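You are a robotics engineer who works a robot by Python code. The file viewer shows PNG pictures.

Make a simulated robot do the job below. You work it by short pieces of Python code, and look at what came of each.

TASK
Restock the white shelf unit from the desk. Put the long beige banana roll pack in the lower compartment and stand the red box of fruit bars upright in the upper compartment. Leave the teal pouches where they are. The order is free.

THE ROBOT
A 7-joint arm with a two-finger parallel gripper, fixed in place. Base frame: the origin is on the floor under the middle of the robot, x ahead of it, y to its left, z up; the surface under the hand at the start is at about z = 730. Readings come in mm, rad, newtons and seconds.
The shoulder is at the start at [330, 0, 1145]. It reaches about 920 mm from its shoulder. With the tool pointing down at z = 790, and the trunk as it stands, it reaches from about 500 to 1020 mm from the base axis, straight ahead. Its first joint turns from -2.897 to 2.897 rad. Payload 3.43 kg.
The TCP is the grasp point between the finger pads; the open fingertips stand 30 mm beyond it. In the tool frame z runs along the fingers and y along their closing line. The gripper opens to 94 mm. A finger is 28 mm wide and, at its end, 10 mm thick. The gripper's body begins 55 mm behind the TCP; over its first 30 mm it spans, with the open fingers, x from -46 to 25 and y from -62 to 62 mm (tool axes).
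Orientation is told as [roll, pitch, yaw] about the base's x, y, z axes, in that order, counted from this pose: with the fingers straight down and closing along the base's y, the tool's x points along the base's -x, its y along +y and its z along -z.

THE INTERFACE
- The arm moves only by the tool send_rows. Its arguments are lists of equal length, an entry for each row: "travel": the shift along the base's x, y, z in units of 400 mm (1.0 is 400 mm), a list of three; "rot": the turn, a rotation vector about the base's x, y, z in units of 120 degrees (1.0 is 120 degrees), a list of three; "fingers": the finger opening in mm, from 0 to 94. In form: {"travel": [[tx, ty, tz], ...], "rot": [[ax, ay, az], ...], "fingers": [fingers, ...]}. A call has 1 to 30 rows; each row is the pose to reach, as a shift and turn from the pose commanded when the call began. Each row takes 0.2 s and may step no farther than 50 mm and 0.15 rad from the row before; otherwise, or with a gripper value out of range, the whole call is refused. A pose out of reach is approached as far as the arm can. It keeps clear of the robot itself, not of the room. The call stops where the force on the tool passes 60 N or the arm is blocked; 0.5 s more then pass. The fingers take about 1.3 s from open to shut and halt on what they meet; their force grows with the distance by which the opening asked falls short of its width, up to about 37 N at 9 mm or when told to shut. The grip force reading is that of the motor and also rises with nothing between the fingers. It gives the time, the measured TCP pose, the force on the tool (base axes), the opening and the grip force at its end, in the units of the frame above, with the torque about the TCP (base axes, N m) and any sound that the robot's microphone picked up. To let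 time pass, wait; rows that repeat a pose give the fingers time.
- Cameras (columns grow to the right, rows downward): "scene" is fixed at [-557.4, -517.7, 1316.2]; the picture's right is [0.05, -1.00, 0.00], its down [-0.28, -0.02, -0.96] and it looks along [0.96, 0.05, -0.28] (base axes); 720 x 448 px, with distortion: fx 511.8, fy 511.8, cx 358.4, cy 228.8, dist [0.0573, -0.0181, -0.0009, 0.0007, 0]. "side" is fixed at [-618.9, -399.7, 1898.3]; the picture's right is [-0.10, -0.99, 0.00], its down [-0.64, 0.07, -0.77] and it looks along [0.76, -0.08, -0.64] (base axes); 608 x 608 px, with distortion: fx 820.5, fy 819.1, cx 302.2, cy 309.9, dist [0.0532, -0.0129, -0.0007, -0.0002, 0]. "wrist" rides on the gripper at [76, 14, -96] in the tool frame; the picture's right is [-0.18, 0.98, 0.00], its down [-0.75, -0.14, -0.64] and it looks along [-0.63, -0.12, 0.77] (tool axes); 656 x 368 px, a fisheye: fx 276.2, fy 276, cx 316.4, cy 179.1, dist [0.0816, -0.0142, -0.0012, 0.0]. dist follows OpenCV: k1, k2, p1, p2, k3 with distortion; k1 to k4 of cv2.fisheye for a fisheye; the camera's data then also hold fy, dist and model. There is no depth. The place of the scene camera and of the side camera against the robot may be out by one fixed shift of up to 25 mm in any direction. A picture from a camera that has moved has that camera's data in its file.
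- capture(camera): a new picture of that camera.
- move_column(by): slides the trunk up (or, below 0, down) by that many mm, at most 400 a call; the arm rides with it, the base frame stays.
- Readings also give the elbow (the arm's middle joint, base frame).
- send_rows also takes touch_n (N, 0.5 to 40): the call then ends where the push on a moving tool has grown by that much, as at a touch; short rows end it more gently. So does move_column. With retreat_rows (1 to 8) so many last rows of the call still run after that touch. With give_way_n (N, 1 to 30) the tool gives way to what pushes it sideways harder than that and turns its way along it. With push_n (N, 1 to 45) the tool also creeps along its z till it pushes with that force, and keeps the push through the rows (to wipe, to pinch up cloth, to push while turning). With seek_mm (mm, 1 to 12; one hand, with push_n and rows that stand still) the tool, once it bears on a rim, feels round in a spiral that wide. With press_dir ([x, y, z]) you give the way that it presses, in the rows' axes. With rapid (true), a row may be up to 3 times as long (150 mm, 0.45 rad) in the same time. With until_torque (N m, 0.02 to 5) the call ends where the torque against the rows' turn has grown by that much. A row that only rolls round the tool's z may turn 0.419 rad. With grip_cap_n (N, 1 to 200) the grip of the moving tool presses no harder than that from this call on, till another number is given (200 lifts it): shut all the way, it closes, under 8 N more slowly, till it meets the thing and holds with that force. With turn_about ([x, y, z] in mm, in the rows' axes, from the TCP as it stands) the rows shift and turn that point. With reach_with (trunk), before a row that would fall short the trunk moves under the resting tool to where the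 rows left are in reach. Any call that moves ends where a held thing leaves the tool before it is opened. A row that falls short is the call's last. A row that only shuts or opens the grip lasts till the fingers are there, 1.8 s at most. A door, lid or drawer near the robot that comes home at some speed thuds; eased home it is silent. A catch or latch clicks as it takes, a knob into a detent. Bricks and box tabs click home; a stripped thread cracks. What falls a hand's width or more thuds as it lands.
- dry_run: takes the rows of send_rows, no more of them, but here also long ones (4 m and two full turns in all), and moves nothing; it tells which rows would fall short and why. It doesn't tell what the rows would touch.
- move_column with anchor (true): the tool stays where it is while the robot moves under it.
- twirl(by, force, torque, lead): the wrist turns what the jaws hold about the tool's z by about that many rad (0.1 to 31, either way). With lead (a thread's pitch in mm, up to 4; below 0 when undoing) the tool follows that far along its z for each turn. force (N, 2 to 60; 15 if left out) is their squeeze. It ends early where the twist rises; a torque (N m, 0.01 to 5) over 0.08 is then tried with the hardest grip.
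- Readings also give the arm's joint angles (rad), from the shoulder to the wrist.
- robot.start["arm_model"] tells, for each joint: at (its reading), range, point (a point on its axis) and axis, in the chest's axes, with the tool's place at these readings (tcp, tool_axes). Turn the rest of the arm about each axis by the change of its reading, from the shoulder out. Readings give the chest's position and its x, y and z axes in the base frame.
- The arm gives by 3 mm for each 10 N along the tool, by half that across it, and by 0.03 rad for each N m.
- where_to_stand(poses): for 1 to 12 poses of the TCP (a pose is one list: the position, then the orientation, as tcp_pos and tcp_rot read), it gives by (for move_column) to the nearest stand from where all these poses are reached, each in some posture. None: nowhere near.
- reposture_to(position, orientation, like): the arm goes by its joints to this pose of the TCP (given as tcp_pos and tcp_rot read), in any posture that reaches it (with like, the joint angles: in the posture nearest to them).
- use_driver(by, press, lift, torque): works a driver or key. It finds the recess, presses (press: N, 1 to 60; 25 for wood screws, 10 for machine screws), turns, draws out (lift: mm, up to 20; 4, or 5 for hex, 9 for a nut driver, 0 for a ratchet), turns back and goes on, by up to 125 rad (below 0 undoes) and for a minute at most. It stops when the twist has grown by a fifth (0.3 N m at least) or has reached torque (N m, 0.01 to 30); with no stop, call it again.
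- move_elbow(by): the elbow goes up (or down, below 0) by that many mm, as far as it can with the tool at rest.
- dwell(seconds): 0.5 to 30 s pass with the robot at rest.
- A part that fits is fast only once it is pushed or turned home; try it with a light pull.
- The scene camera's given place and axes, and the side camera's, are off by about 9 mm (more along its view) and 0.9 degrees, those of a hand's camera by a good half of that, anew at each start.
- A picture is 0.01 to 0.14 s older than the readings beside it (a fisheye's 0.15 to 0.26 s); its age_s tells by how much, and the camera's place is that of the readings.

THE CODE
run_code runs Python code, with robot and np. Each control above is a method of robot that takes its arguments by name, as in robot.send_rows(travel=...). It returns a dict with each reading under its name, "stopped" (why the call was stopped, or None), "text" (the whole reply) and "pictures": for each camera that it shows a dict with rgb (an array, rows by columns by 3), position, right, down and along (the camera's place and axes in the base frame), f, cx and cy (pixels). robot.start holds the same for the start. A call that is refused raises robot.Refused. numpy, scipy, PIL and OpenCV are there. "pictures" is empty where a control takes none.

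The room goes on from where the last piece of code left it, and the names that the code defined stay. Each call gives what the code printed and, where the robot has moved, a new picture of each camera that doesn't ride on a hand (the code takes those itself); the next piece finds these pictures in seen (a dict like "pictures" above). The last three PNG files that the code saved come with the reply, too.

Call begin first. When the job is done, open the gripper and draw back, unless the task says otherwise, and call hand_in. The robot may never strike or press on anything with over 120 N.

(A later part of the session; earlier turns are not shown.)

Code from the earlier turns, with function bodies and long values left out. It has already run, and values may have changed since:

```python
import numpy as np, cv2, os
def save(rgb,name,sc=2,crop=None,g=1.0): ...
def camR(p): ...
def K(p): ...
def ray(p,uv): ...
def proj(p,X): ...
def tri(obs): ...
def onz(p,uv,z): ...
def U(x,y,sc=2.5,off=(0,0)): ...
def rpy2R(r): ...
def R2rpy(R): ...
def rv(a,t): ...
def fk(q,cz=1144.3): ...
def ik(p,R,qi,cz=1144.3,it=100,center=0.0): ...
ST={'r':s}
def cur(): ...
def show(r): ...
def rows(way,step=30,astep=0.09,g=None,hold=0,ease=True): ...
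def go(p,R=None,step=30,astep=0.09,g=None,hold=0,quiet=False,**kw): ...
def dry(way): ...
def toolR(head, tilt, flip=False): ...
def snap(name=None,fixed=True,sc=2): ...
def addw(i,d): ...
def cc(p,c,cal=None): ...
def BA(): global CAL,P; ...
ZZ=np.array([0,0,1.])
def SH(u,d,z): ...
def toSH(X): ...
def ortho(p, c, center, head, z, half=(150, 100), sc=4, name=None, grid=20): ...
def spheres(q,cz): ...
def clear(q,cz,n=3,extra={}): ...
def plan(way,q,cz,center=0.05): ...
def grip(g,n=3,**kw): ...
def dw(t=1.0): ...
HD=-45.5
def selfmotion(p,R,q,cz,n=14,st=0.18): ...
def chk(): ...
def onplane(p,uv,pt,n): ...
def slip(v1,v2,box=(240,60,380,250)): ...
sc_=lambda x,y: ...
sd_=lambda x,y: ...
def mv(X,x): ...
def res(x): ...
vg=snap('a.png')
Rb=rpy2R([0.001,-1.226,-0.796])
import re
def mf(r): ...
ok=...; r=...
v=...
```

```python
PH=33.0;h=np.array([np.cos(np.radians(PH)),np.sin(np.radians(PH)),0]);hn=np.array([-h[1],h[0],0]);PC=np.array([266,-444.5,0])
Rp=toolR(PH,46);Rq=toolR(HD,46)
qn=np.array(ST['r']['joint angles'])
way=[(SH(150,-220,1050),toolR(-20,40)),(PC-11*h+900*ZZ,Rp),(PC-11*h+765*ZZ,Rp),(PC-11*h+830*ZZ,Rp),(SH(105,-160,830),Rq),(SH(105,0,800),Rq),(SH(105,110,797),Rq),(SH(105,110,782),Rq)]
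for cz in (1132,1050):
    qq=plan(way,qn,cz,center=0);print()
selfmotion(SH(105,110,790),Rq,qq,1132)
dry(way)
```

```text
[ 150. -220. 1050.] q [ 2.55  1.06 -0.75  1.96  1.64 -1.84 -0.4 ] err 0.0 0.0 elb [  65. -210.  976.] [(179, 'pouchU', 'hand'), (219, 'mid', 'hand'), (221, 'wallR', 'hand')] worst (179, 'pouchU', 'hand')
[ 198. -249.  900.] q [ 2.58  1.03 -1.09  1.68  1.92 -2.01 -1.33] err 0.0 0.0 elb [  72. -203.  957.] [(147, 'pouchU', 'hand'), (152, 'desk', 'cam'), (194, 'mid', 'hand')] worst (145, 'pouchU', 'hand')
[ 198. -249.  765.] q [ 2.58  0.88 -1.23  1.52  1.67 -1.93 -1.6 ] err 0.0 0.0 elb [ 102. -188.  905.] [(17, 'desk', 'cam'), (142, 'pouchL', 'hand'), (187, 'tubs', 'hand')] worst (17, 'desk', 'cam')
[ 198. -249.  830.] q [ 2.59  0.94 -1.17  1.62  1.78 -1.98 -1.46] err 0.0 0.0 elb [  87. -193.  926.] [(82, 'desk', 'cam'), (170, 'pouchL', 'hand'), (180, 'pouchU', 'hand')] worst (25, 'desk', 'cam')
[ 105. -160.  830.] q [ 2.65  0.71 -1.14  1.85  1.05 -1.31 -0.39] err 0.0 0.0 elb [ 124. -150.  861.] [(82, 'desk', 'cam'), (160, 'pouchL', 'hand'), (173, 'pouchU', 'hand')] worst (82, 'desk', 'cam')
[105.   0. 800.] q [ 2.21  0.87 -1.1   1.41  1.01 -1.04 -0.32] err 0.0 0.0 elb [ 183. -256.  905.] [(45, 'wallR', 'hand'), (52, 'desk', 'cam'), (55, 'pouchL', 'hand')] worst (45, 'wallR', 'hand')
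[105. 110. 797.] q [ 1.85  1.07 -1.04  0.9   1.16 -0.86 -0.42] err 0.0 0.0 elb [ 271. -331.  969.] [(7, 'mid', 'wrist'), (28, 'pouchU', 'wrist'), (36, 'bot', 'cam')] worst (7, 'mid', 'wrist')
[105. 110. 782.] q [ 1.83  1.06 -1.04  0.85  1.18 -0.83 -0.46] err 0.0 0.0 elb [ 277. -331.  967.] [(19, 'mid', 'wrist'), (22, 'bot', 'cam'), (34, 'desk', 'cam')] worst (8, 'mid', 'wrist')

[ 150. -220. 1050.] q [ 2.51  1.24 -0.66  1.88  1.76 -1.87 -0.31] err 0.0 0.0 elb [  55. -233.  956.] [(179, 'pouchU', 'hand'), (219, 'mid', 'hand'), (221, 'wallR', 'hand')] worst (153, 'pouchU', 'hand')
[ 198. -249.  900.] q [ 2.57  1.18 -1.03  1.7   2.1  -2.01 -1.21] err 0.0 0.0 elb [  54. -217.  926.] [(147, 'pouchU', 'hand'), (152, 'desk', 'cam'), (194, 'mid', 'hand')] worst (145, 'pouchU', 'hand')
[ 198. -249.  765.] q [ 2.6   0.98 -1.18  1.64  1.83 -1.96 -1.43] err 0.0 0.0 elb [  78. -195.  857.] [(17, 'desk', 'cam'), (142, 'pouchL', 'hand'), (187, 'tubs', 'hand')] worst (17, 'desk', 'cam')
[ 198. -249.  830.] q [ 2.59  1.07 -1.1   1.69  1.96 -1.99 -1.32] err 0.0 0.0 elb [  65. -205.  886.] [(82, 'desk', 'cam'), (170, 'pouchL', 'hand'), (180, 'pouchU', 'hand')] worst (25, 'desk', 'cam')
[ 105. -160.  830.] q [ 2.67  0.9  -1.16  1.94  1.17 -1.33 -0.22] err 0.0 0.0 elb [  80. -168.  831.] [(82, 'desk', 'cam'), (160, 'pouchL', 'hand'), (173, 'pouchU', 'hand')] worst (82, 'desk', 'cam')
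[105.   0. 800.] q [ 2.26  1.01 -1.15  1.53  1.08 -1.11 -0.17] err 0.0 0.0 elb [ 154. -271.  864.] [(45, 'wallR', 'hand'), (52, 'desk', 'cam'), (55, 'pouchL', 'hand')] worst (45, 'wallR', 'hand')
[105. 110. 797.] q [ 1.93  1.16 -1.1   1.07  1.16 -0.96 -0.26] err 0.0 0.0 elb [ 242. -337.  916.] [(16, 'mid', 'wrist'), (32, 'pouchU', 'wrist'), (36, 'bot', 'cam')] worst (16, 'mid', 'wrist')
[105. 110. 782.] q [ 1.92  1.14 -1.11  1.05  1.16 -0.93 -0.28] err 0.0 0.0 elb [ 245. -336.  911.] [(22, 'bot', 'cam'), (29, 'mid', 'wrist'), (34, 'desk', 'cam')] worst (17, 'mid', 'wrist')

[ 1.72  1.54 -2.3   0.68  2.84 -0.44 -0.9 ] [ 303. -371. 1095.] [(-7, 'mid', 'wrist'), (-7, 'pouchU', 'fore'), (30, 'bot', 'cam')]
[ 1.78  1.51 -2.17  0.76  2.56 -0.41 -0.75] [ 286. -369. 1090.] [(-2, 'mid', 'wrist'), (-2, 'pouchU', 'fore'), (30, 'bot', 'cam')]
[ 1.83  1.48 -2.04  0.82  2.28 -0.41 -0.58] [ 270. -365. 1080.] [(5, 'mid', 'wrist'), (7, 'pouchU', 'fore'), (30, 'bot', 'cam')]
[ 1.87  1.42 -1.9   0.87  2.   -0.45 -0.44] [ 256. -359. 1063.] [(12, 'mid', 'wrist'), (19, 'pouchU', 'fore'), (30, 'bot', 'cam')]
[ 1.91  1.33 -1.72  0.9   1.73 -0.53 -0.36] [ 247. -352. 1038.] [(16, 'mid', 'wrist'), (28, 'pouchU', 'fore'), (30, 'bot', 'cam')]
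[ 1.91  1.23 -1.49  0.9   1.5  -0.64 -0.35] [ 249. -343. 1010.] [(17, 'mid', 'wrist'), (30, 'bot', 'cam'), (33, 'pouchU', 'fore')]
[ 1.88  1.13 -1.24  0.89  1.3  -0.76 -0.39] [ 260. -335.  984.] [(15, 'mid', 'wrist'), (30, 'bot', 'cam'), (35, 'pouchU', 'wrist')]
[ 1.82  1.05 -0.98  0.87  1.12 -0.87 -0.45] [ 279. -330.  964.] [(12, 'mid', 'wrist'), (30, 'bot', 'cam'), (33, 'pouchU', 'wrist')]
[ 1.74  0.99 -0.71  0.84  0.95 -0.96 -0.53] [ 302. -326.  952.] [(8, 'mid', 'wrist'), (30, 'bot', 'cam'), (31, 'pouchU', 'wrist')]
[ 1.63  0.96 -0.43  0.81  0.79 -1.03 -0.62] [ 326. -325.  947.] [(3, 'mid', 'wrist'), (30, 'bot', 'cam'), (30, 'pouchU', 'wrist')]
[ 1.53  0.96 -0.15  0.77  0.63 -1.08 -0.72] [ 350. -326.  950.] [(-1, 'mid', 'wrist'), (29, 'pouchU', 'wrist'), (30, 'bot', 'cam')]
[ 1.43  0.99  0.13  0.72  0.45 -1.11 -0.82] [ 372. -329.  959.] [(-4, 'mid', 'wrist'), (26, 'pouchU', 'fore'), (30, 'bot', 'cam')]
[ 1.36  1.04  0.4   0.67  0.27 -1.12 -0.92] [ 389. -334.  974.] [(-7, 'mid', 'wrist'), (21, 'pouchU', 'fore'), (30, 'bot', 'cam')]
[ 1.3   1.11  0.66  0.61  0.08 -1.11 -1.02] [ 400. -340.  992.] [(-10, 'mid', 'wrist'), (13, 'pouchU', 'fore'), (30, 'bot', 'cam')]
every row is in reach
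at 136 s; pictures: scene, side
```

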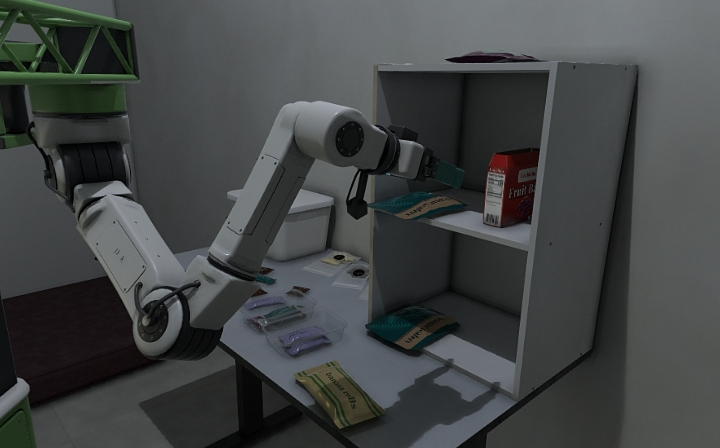

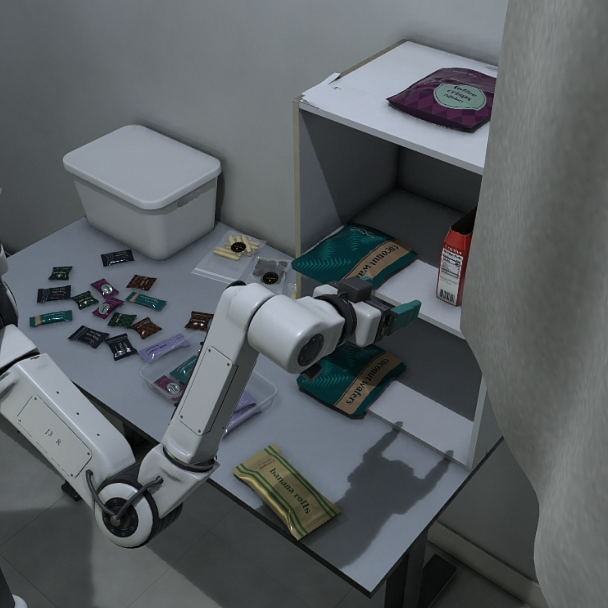

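```python
go(SH(120,-200,1130),toolR(HD,55),step=15,g=94)
r=robot.move_column(by=-70);ST['r']=r;show(r);chk()
Rp=toolR(PH,47)
go(SH(150,-230,980),toolR(-20,42),step=15,astep=0.08);chk()
go(PC-30*h+850*ZZ,Rp,step=15,astep=0.07,hold=2);chk()
v=snap('a.png')
ortho(v['wrist'],'wrist',PC,PH,749,half=(120,70),sc=4,name='b.png')
```

```text
t 137.2 pos [235.3, -540.3, 1131.6] rot [0.016, -0.966, -0.806] F [-0.4, 0.0, 0.3] T [-0.01, 0.02, 0.0] w 93.7 gf 0.1 stop None
   q [2.522, 1.065, -0.649, 2.049, 1.408, -1.606, -0.017] elb [67.4, -215.2, 975.0] chest [329.9, 0.5, 1130.4]
   > joints allow a turn about the tool's z of: [3.142, -2.967]
t 138.6 pos [235.7, -540.6, 1062.0] rot [0.004, -0.959, -0.798] F [-0.7, 0.0, 0.1] T [0.01, 0.01, 0.02] w 93.7 gf 0.1 stop None
   q [2.531, 1.073, -0.665, 2.051, 1.408, -1.597, -0.017] elb [64.7, -217.3, 910.1] chest [330.7, -0.2, 1062.1]
   shelf coords [ 120.  -199.5 1062. ] [(172, 'pouchU', 'hand'), (212, 'desk', 'elbow'), (231, 'wallR', 'hand')]
t 140.5 pos [235.2, -499.2, 979.1] rot [0.006, -0.734, -0.351] F [-0.9, -0.6, 0.2] T [-0.03, -0.02, 0.01] w 93.7 gf 0.1 stop None
   q [2.569, 1.042, -0.733, 1.963, 1.66, -1.834, -0.41] elb [59.8, -203.8, 898.6] chest [330.7, -0.2, 1062.2]
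   > joints allow a turn about the tool's z of: [3.316, -2.443]
   shelf coords [ 148.6 -229.4  979.1] [(184, 'pouchU', 'hand'), (213, 'mid', 'hand'), (214, 'desk', 'elbow')]
t 143.8 pos [241.1, -461.0, 851.1] rot [-0.005, -0.822, 0.579] F [0.3, 0.3, 0.3] T [0.01, 0.02, 0.0] w 93.7 gf 0.1 stop None
   q [2.597, 1.166, -1.173, 1.602, 2.033, -1.941, -1.395] elb [52.8, -210.4, 931.0] chest [328.7, -0.2, 1062.8]
   > mean force: [0.1, -0.44, -0.39]
   > joints allow a turn about the tool's z of: [5.061, -1.571]
   shelf coords [ 179.6 -252.5  851.1] [(100, 'desk', 'cam'), (179, 'pouchU', 'hand'), (190, 'pouchL', 'hand')]
view 31
at 144 s; pictures: scene, side, a.png, b.png
```

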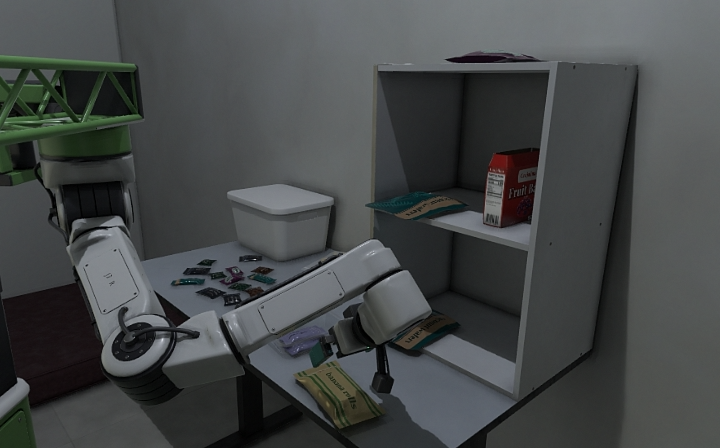

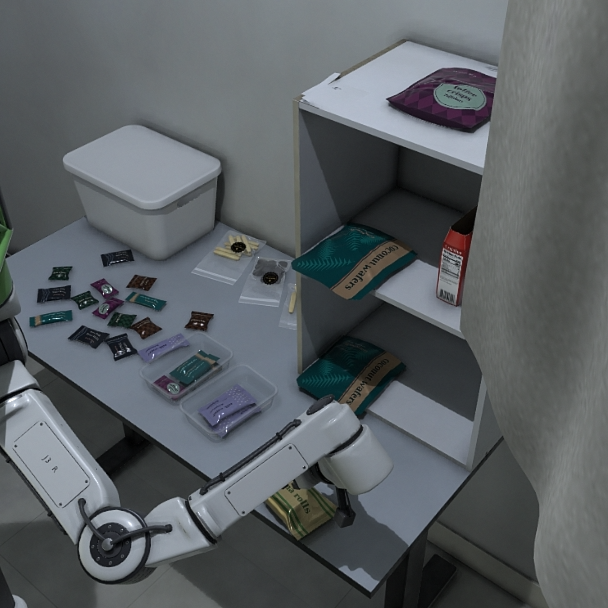

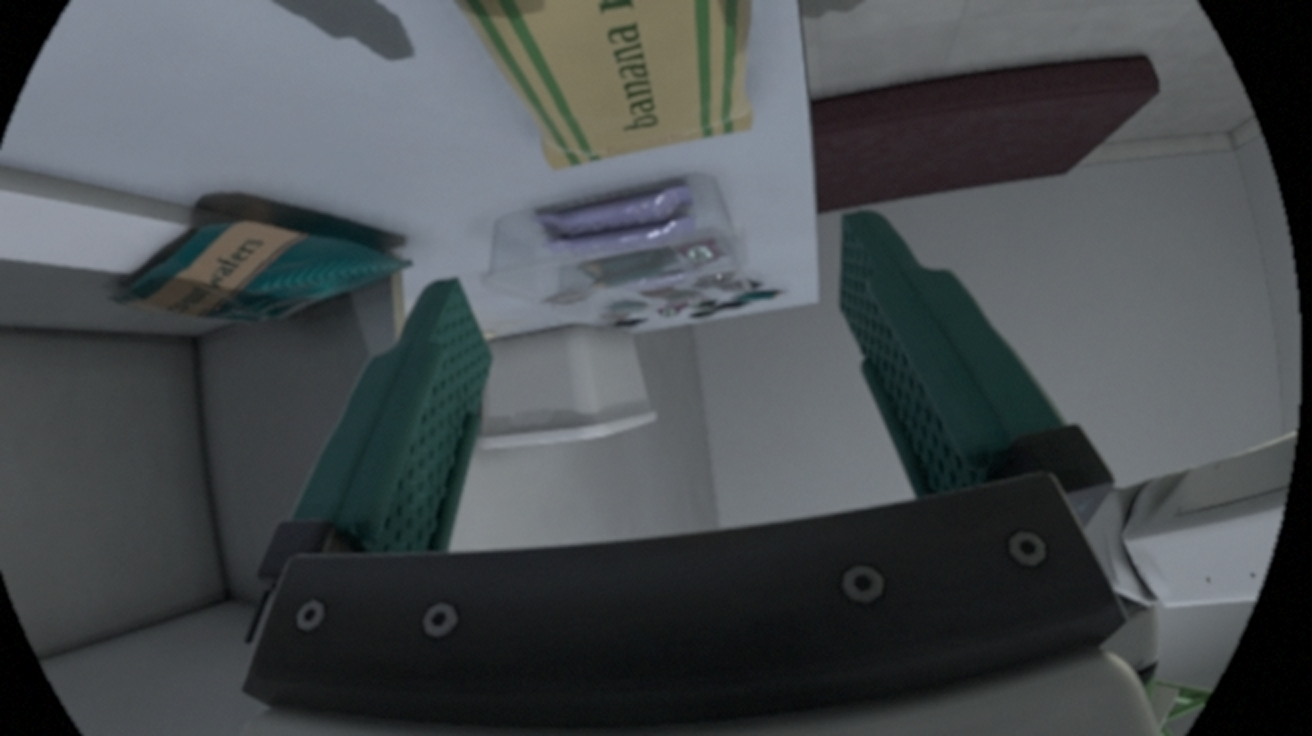

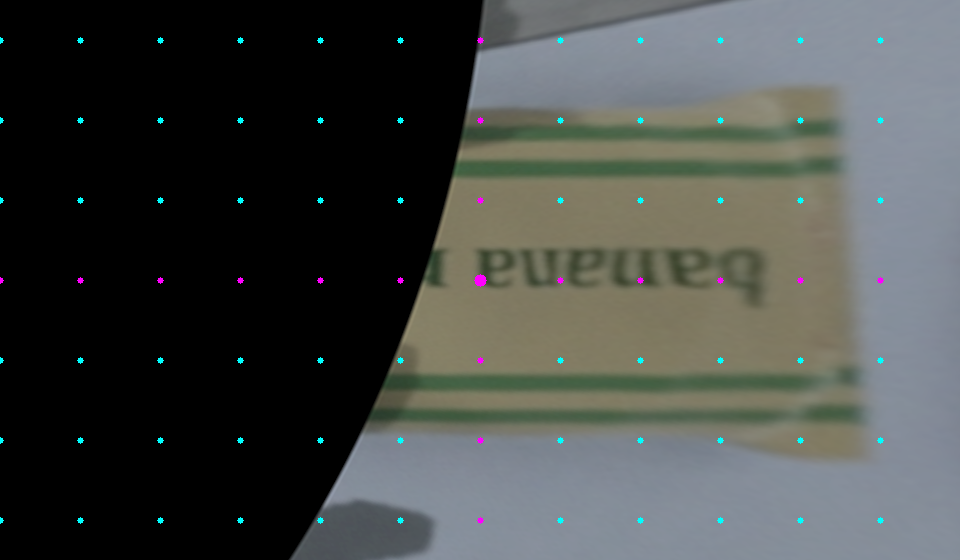

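```python
PC2=PC+1.5*hn
go(PC2-20*h+800*ZZ,Rp,step=8,hold=2,touch_n=3);chk()
v=snap('a.png')
im=ortho(v['wrist'],'wrist',PC,PH,749,half=(120,70),sc=4,name='b.png')
p,R=cur();print((p-PC)@h,(p-PC)@hn)
cw=cc(v['wrist'],'wrist')
for y in (-47,47):
    for x in (14,-14): print(y,x,proj(cw,p+R@np.array([x,y,30.]))[0]*2)
save(v['scene']['rgb'],'c.png',5,crop=(260,290,460,448),g=0.7)
```

```text
t 147.0 pos [250.1, -452.2, 799.3] rot [-0.004, -0.822, 0.578] F [-1.3, 0.0, 0.2] T [0.02, -0.01, 0.0] w 93.7 gf 0.1 stop None
   q [2.635, 1.176, -1.346, 1.613, 2.021, -1.806, -1.485] elb [46.1, -198.2, 926.7] chest [329.8, -0.5, 1061.8]
   > mean force: [-0.22, 0.43, -0.42]
   > joints allow a turn about the tool's z of: [5.061, -1.571]
   shelf coords [ 192.2 -252.5  799.3] [(48, 'desk', 'cam'), (159, 'pouchL', 'hand'), (195, 'pouchU', 'wrist')]
view 32
-17.52858259994795 2.2019972835591783
-47 14 [461.75 263.84]
-47 -14 [497.16 347.08]
47 14 [832.52 201.39]
47 -14 [831.22 296.26]
at 148 s; pictures: scene, side, a.png, b.png, c.png
```

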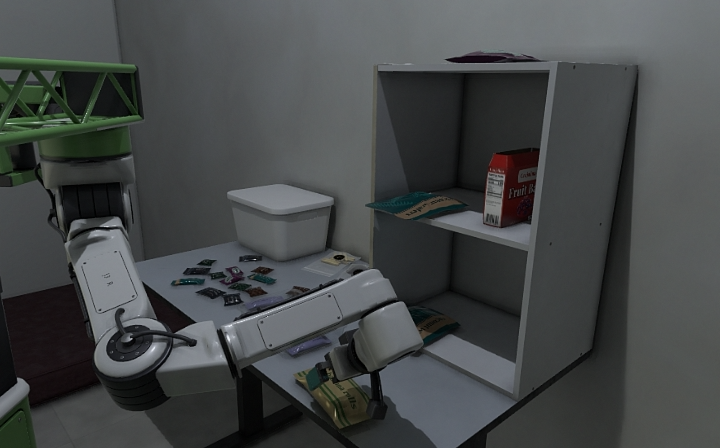

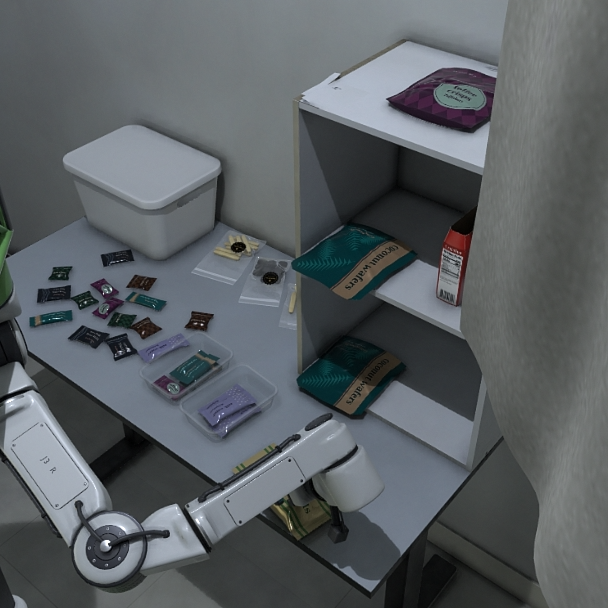

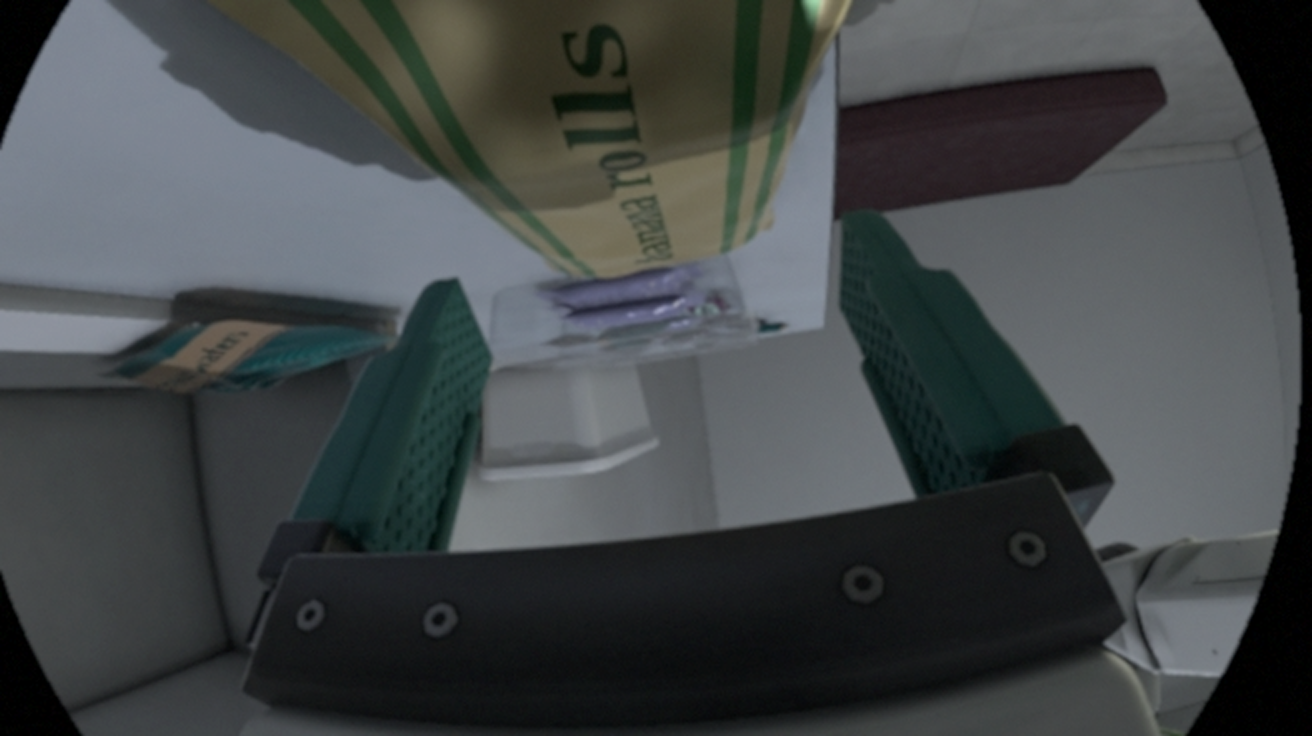

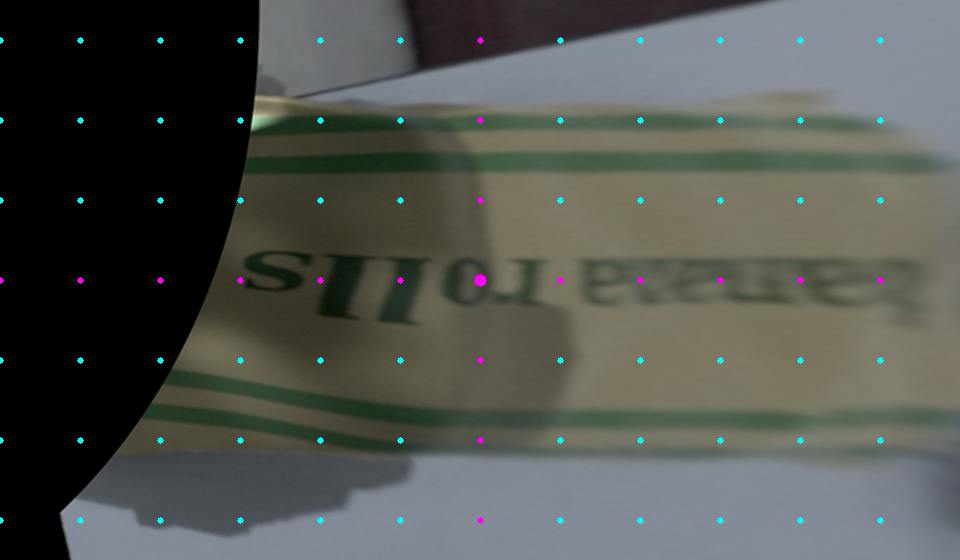

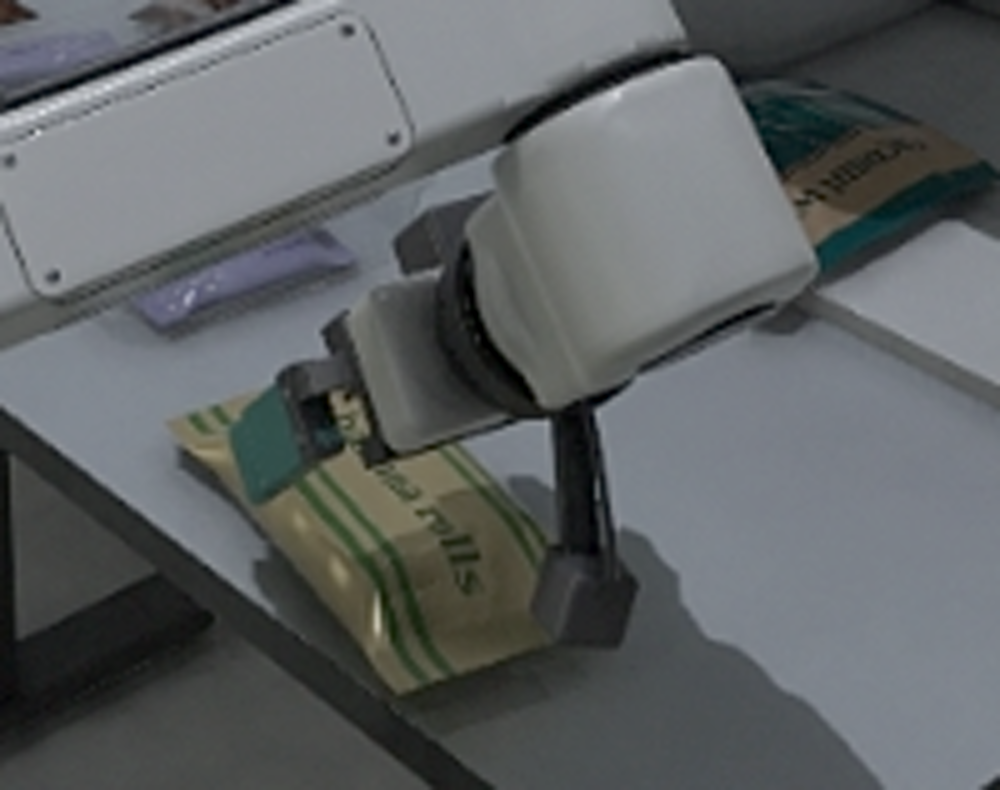

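```python
r=go(PC2-18*h+766*ZZ,Rp,step=2.5,hold=2,touch_n=2.5);chk()
v=snap('a.png')
save(v['scene']['rgb'],'c.png',5,crop=(260,290,460,448),g=0.7)
```

```text
t 150.9 pos [249.3, -453.2, 765.8] rot [0.004, -0.815, 0.573] F [0.3, -0.6, 0.8] T [-0.01, 0.03, -0.02] w 93.7 gf 0.2 stop None
   q [2.63, 1.145, -1.389, 1.58, 1.969, -1.784, -1.534] elb [51.0, -198.2, 915.5] chest [329.8, -0.5, 1061.8]
   > mean force: [-0.54, 0.05, 0.13]
   > joints allow a turn about the tool's z of: [5.061, -1.396]
   shelf coords [ 190.9 -252.3  765.8] [(17, 'desk', 'cam'), (147, 'pouchL', 'hand'), (195, 'tubs', 'hand')]
view 33
at 151 s; pictures: scene, side, a.png, c.png
```

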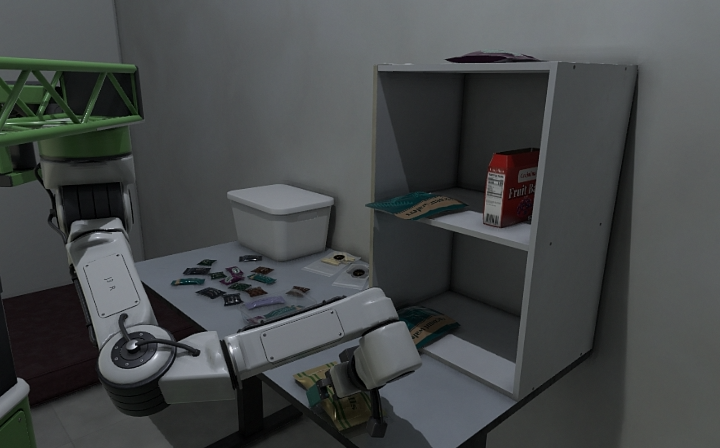

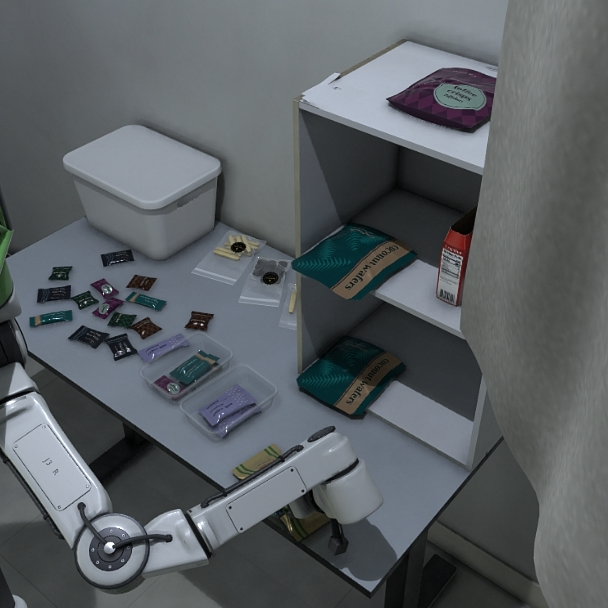

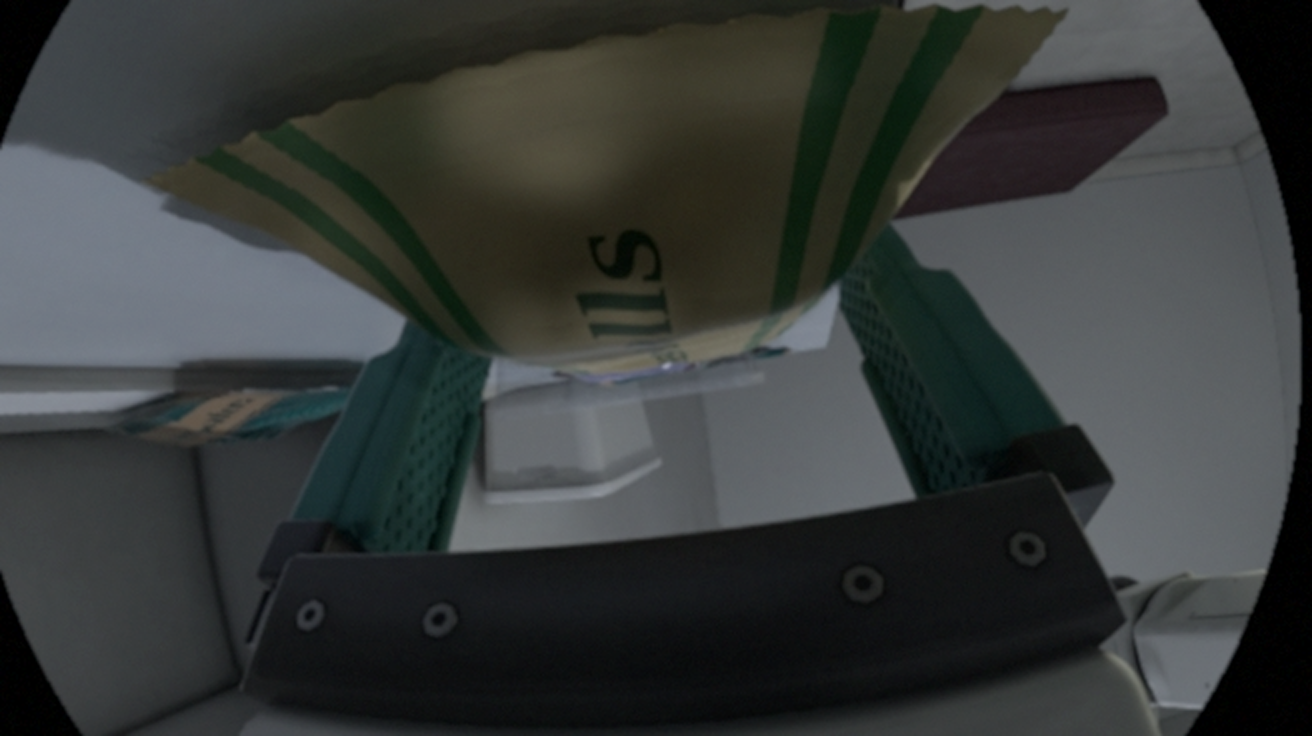

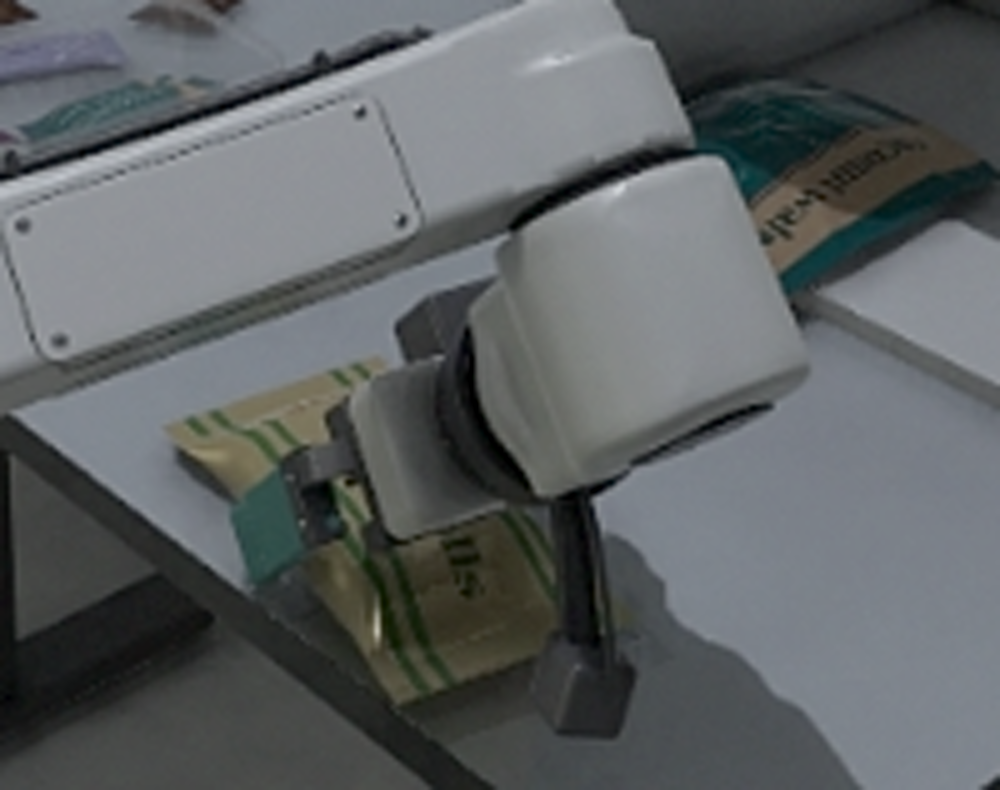

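```python
grip(0,5,grip_cap_n=16);dw(1);vg=snap('a.png');pg,Rg=cur()
for i in range(2):
    p,R=cur();go(p+[0,0,7],R,step=2,hold=1,quiet=True);dw(1);v=snap('b.png');slip(vg,v,(200,60,440,160))
save(v['scene']['rgb'],'c.png',5,crop=(260,290,460,448),g=0.7)
```

```text
t 157.9 pos [248.4, -454.7, 766.0] rot [0.01, -0.816, 0.569] F [-1.0, 0.3, 0.4] T [0.02, 0.01, 0.0] w 10.3 gf 12.8 stop None
   q [2.627, 1.143, -1.384, 1.574, 1.969, -1.791, -1.532] elb [51.2, -199.4, 913.2] chest [329.8, -0.5, 1061.8]
   > mean force: [0.22, 0.04, 0.47]
   > joints allow a turn about the tool's z of: [5.061, -1.396]
t 159.1 pos [248.6, -453.3, 766.5] rot [0.011, -0.818, 0.569] F [0.6, -0.1, 0.3] T [0.07, 0.0, 0.02] w 8.2 gf 15.8 stop None
   q [2.625, 1.141, -1.384, 1.571, 1.969, -1.792, -1.534] elb [51.2, -199.4, 913.2] chest [329.8, -0.5, 1061.8]
   > mean force: [0.24, 0.12, 0.33]
view 34
t 163.7 pos [249.3, -455.5, 772.5] rot [0.012, -0.815, 0.569] F [0.3, -0.5, -1.2] T [0.0, 0.01, 0.02] w 6.5 gf 25.6 stop None
   q [2.623, 1.148, -1.375, 1.574, 1.976, -1.798, -1.524] elb [53.9, -201.8, 915.5] chest [329.8, -0.5, 1061.8]
   > mean force: [0.05, -0.04, -0.91]
view 35
shift px 1 -14 0.89
t 168.7 pos [247.2, -454.2, 780.3] rot [0.012, -0.815, 0.569] F [0.4, 0.6, -0.4] T [-0.02, -0.02, -0.01] w 6.5 gf 26.0 stop None
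   q [2.627, 1.168, -1.377, 1.585, 1.997, -1.792, -1.517] elb [47.5, -200.8, 918.4] chest [329.8, -0.5, 1061.3]
   > mean force: [0.08, 0.2, -1.16]
view 36
shift px 140 192 0.64
at 170 s; pictures: scene, side, a.png, b.png, c.png
```

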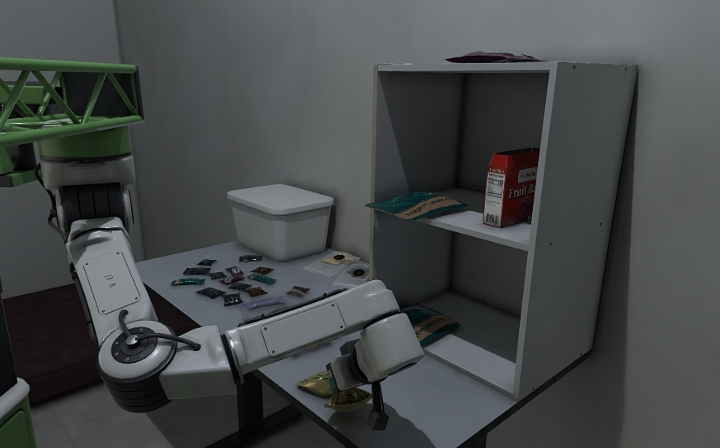

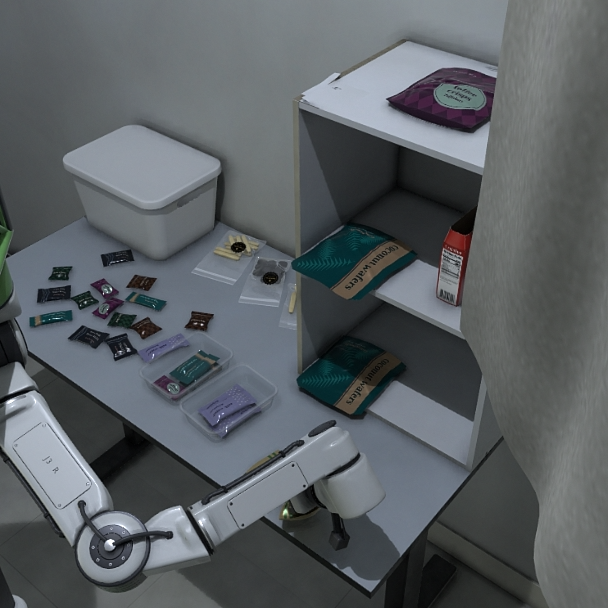

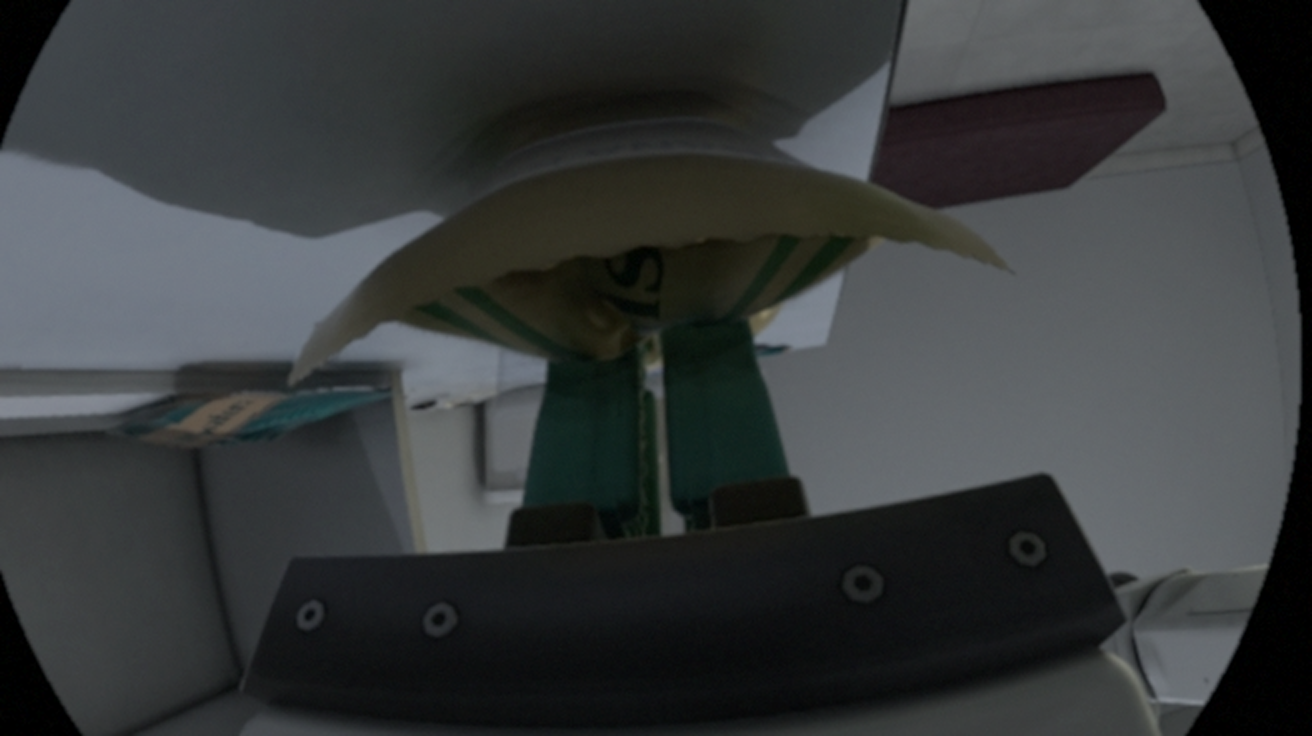

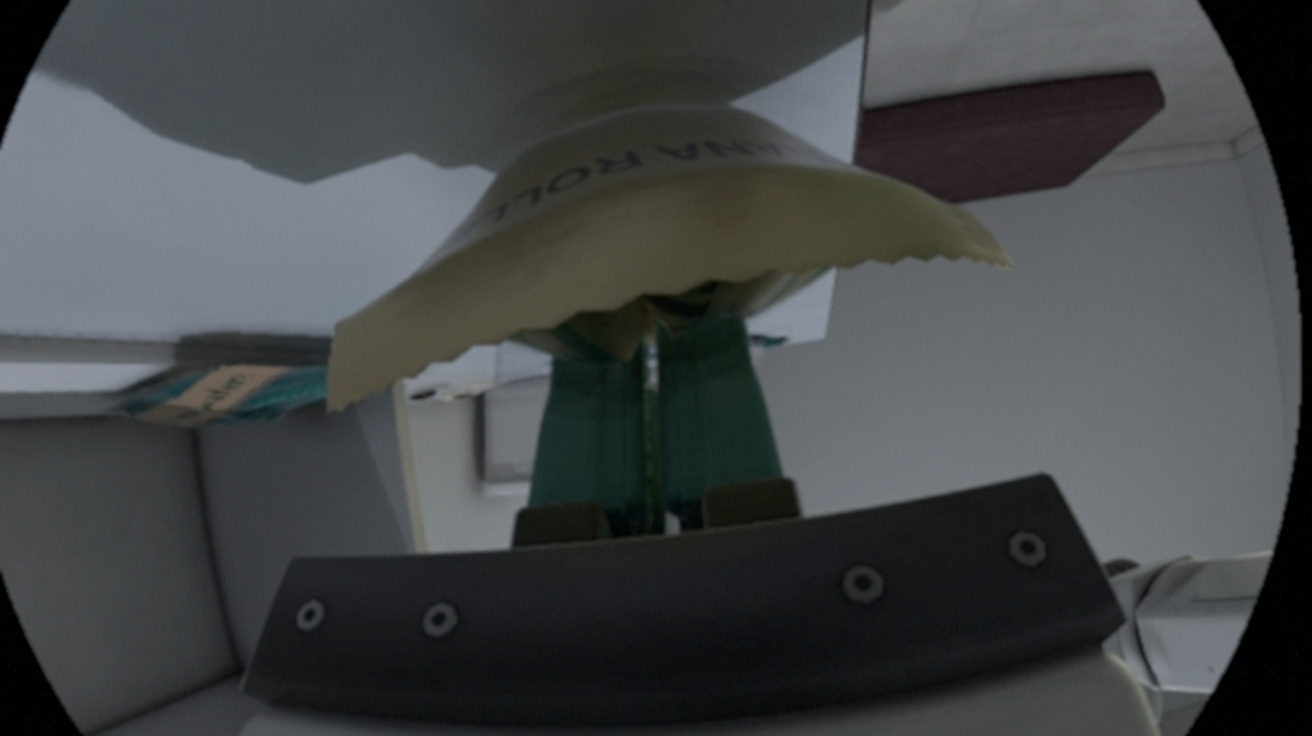

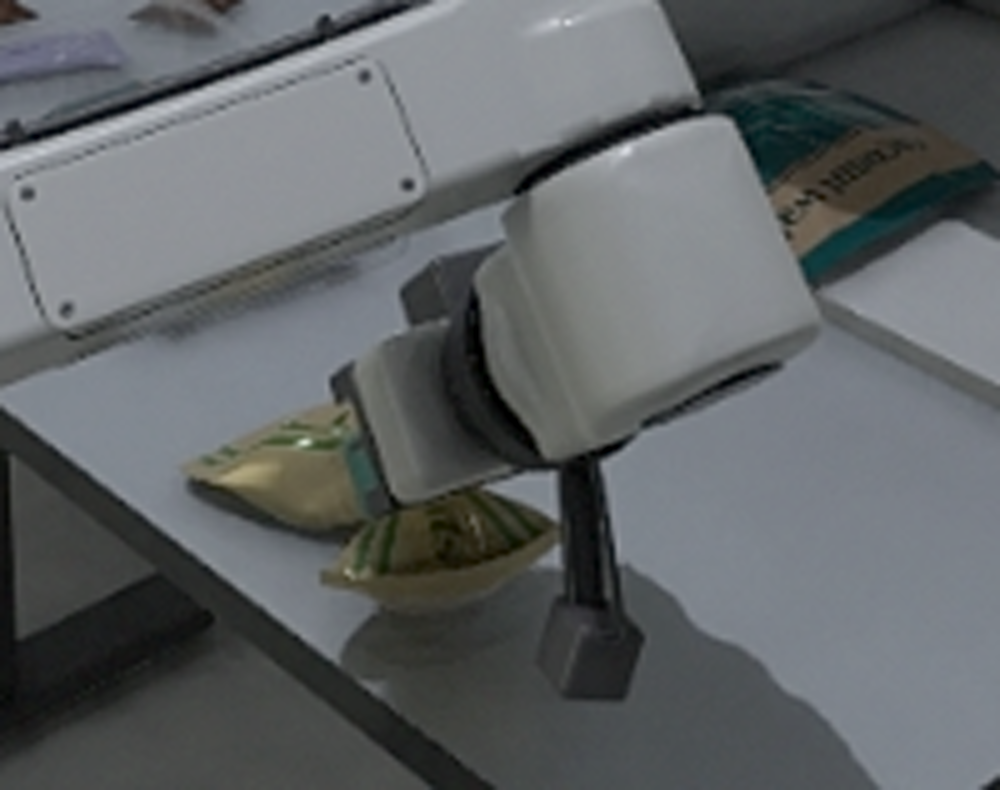

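```python
p,R=cur()
go([p[0],p[1],767.5],R,step=2,hold=1,touch_n=4)
for g in (15,25,35,45,55):
    grip(g,2)
    if g in (35,55): 
        v=snap('a.png' if g==35 else 'b.png')
save(v['scene']['rgb'],'c.png',5,crop=(260,290,460,448),g=0.7)
```

```text
t 175.4 pos [248.0, -454.7, 769.4] rot [0.008, -0.817, 0.57] F [0.4, -0.9, 1.6] T [0.0, -0.05, -0.01] w 6.6 gf 25.8 stop None
   q [2.628, 1.148, -1.386, 1.573, 1.976, -1.791, -1.534] elb [52.0, -200.9, 917.0] chest [329.8, -0.5, 1061.3]
   > joints allow a turn about the tool's z of: [5.061, -1.396]
t 176.5 pos [249.7, -453.9, 769.5] rot [0.01, -0.82, 0.57] F [-0.2, -0.2, 3.1] T [0.08, 0.0, -0.01] w 14.6 gf 0.0 stop None
   q [2.627, 1.148, -1.384, 1.573, 1.977, -1.791, -1.532] elb [52.0, -200.9, 917.0] chest [329.8, -0.4, 1061.3]
   > mean force: [-0.51, -0.58, 2.57]
   > joints allow a turn about the tool's z of: [5.061, -1.396]
t 177.5 pos [248.6, -454.1, 768.5] rot [0.011, -0.82, 0.568] F [0.5, -0.3, 2.5] T [0.04, 0.0, 0.02] w 24.6 gf 0.0 stop None
   q [2.625, 1.148, -1.384, 1.571, 1.977, -1.791, -1.532] elb [54.0, -199.9, 919.3] chest [329.8, -0.5, 1061.3]
   > mean force: [-0.53, -0.3, 3.15]
   > joints allow a turn about the tool's z of: [5.061, -1.396]
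t 178.9 pos [248.5, -454.3, 768.8] rot [0.012, -0.819, 0.568] F [0.1, 0.0, 2.0] T [0.01, 0.02, -0.04] w 34.6 gf 0.0 stop None
   q [2.625, 1.148, -1.384, 1.569, 1.977, -1.792, -1.532] elb [54.0, -199.9, 919.3] chest [329.8, -0.5, 1061.3]
   > mean force: [-0.16, -0.46, 2.39]
   > joints allow a turn about the tool's z of: [5.061, -1.396]
view 37
t 180.4 pos [248.4, -452.4, 770.2] rot [0.014, -0.819, 0.566] F [-0.9, 0.0, 1.6] T [0.02, 0.04, -0.01] w 44.6 gf 0.0 stop None
   q [2.627, 1.148, -1.384, 1.573, 1.977, -1.792, -1.531] elb [52.7, -198.8, 916.0] chest [329.8, -0.5, 1061.3]
   > mean force: [-0.37, 0.0, 2.01]
   > joints allow a turn about the tool's z of: [5.061, -1.396]
t 181.4 pos [248.5, -453.4, 769.5] rot [0.01, -0.818, 0.569] F [-0.7, 0.3, 1.6] T [-0.01, 0.01, -0.02] w 54.6 gf 0.1 stop None
   q [2.627, 1.148, -1.384, 1.576, 1.974, -1.791, -1.531] elb [52.7, -198.8, 916.0] chest [329.8, -0.5, 1061.3]
   > mean force: [-0.4, -0.37, 1.88]
   > joints allow a turn about the tool's z of: [5.061, -1.396]
view 38
at 182 s; pictures: scene, side, a.png, b.png, c.png
```

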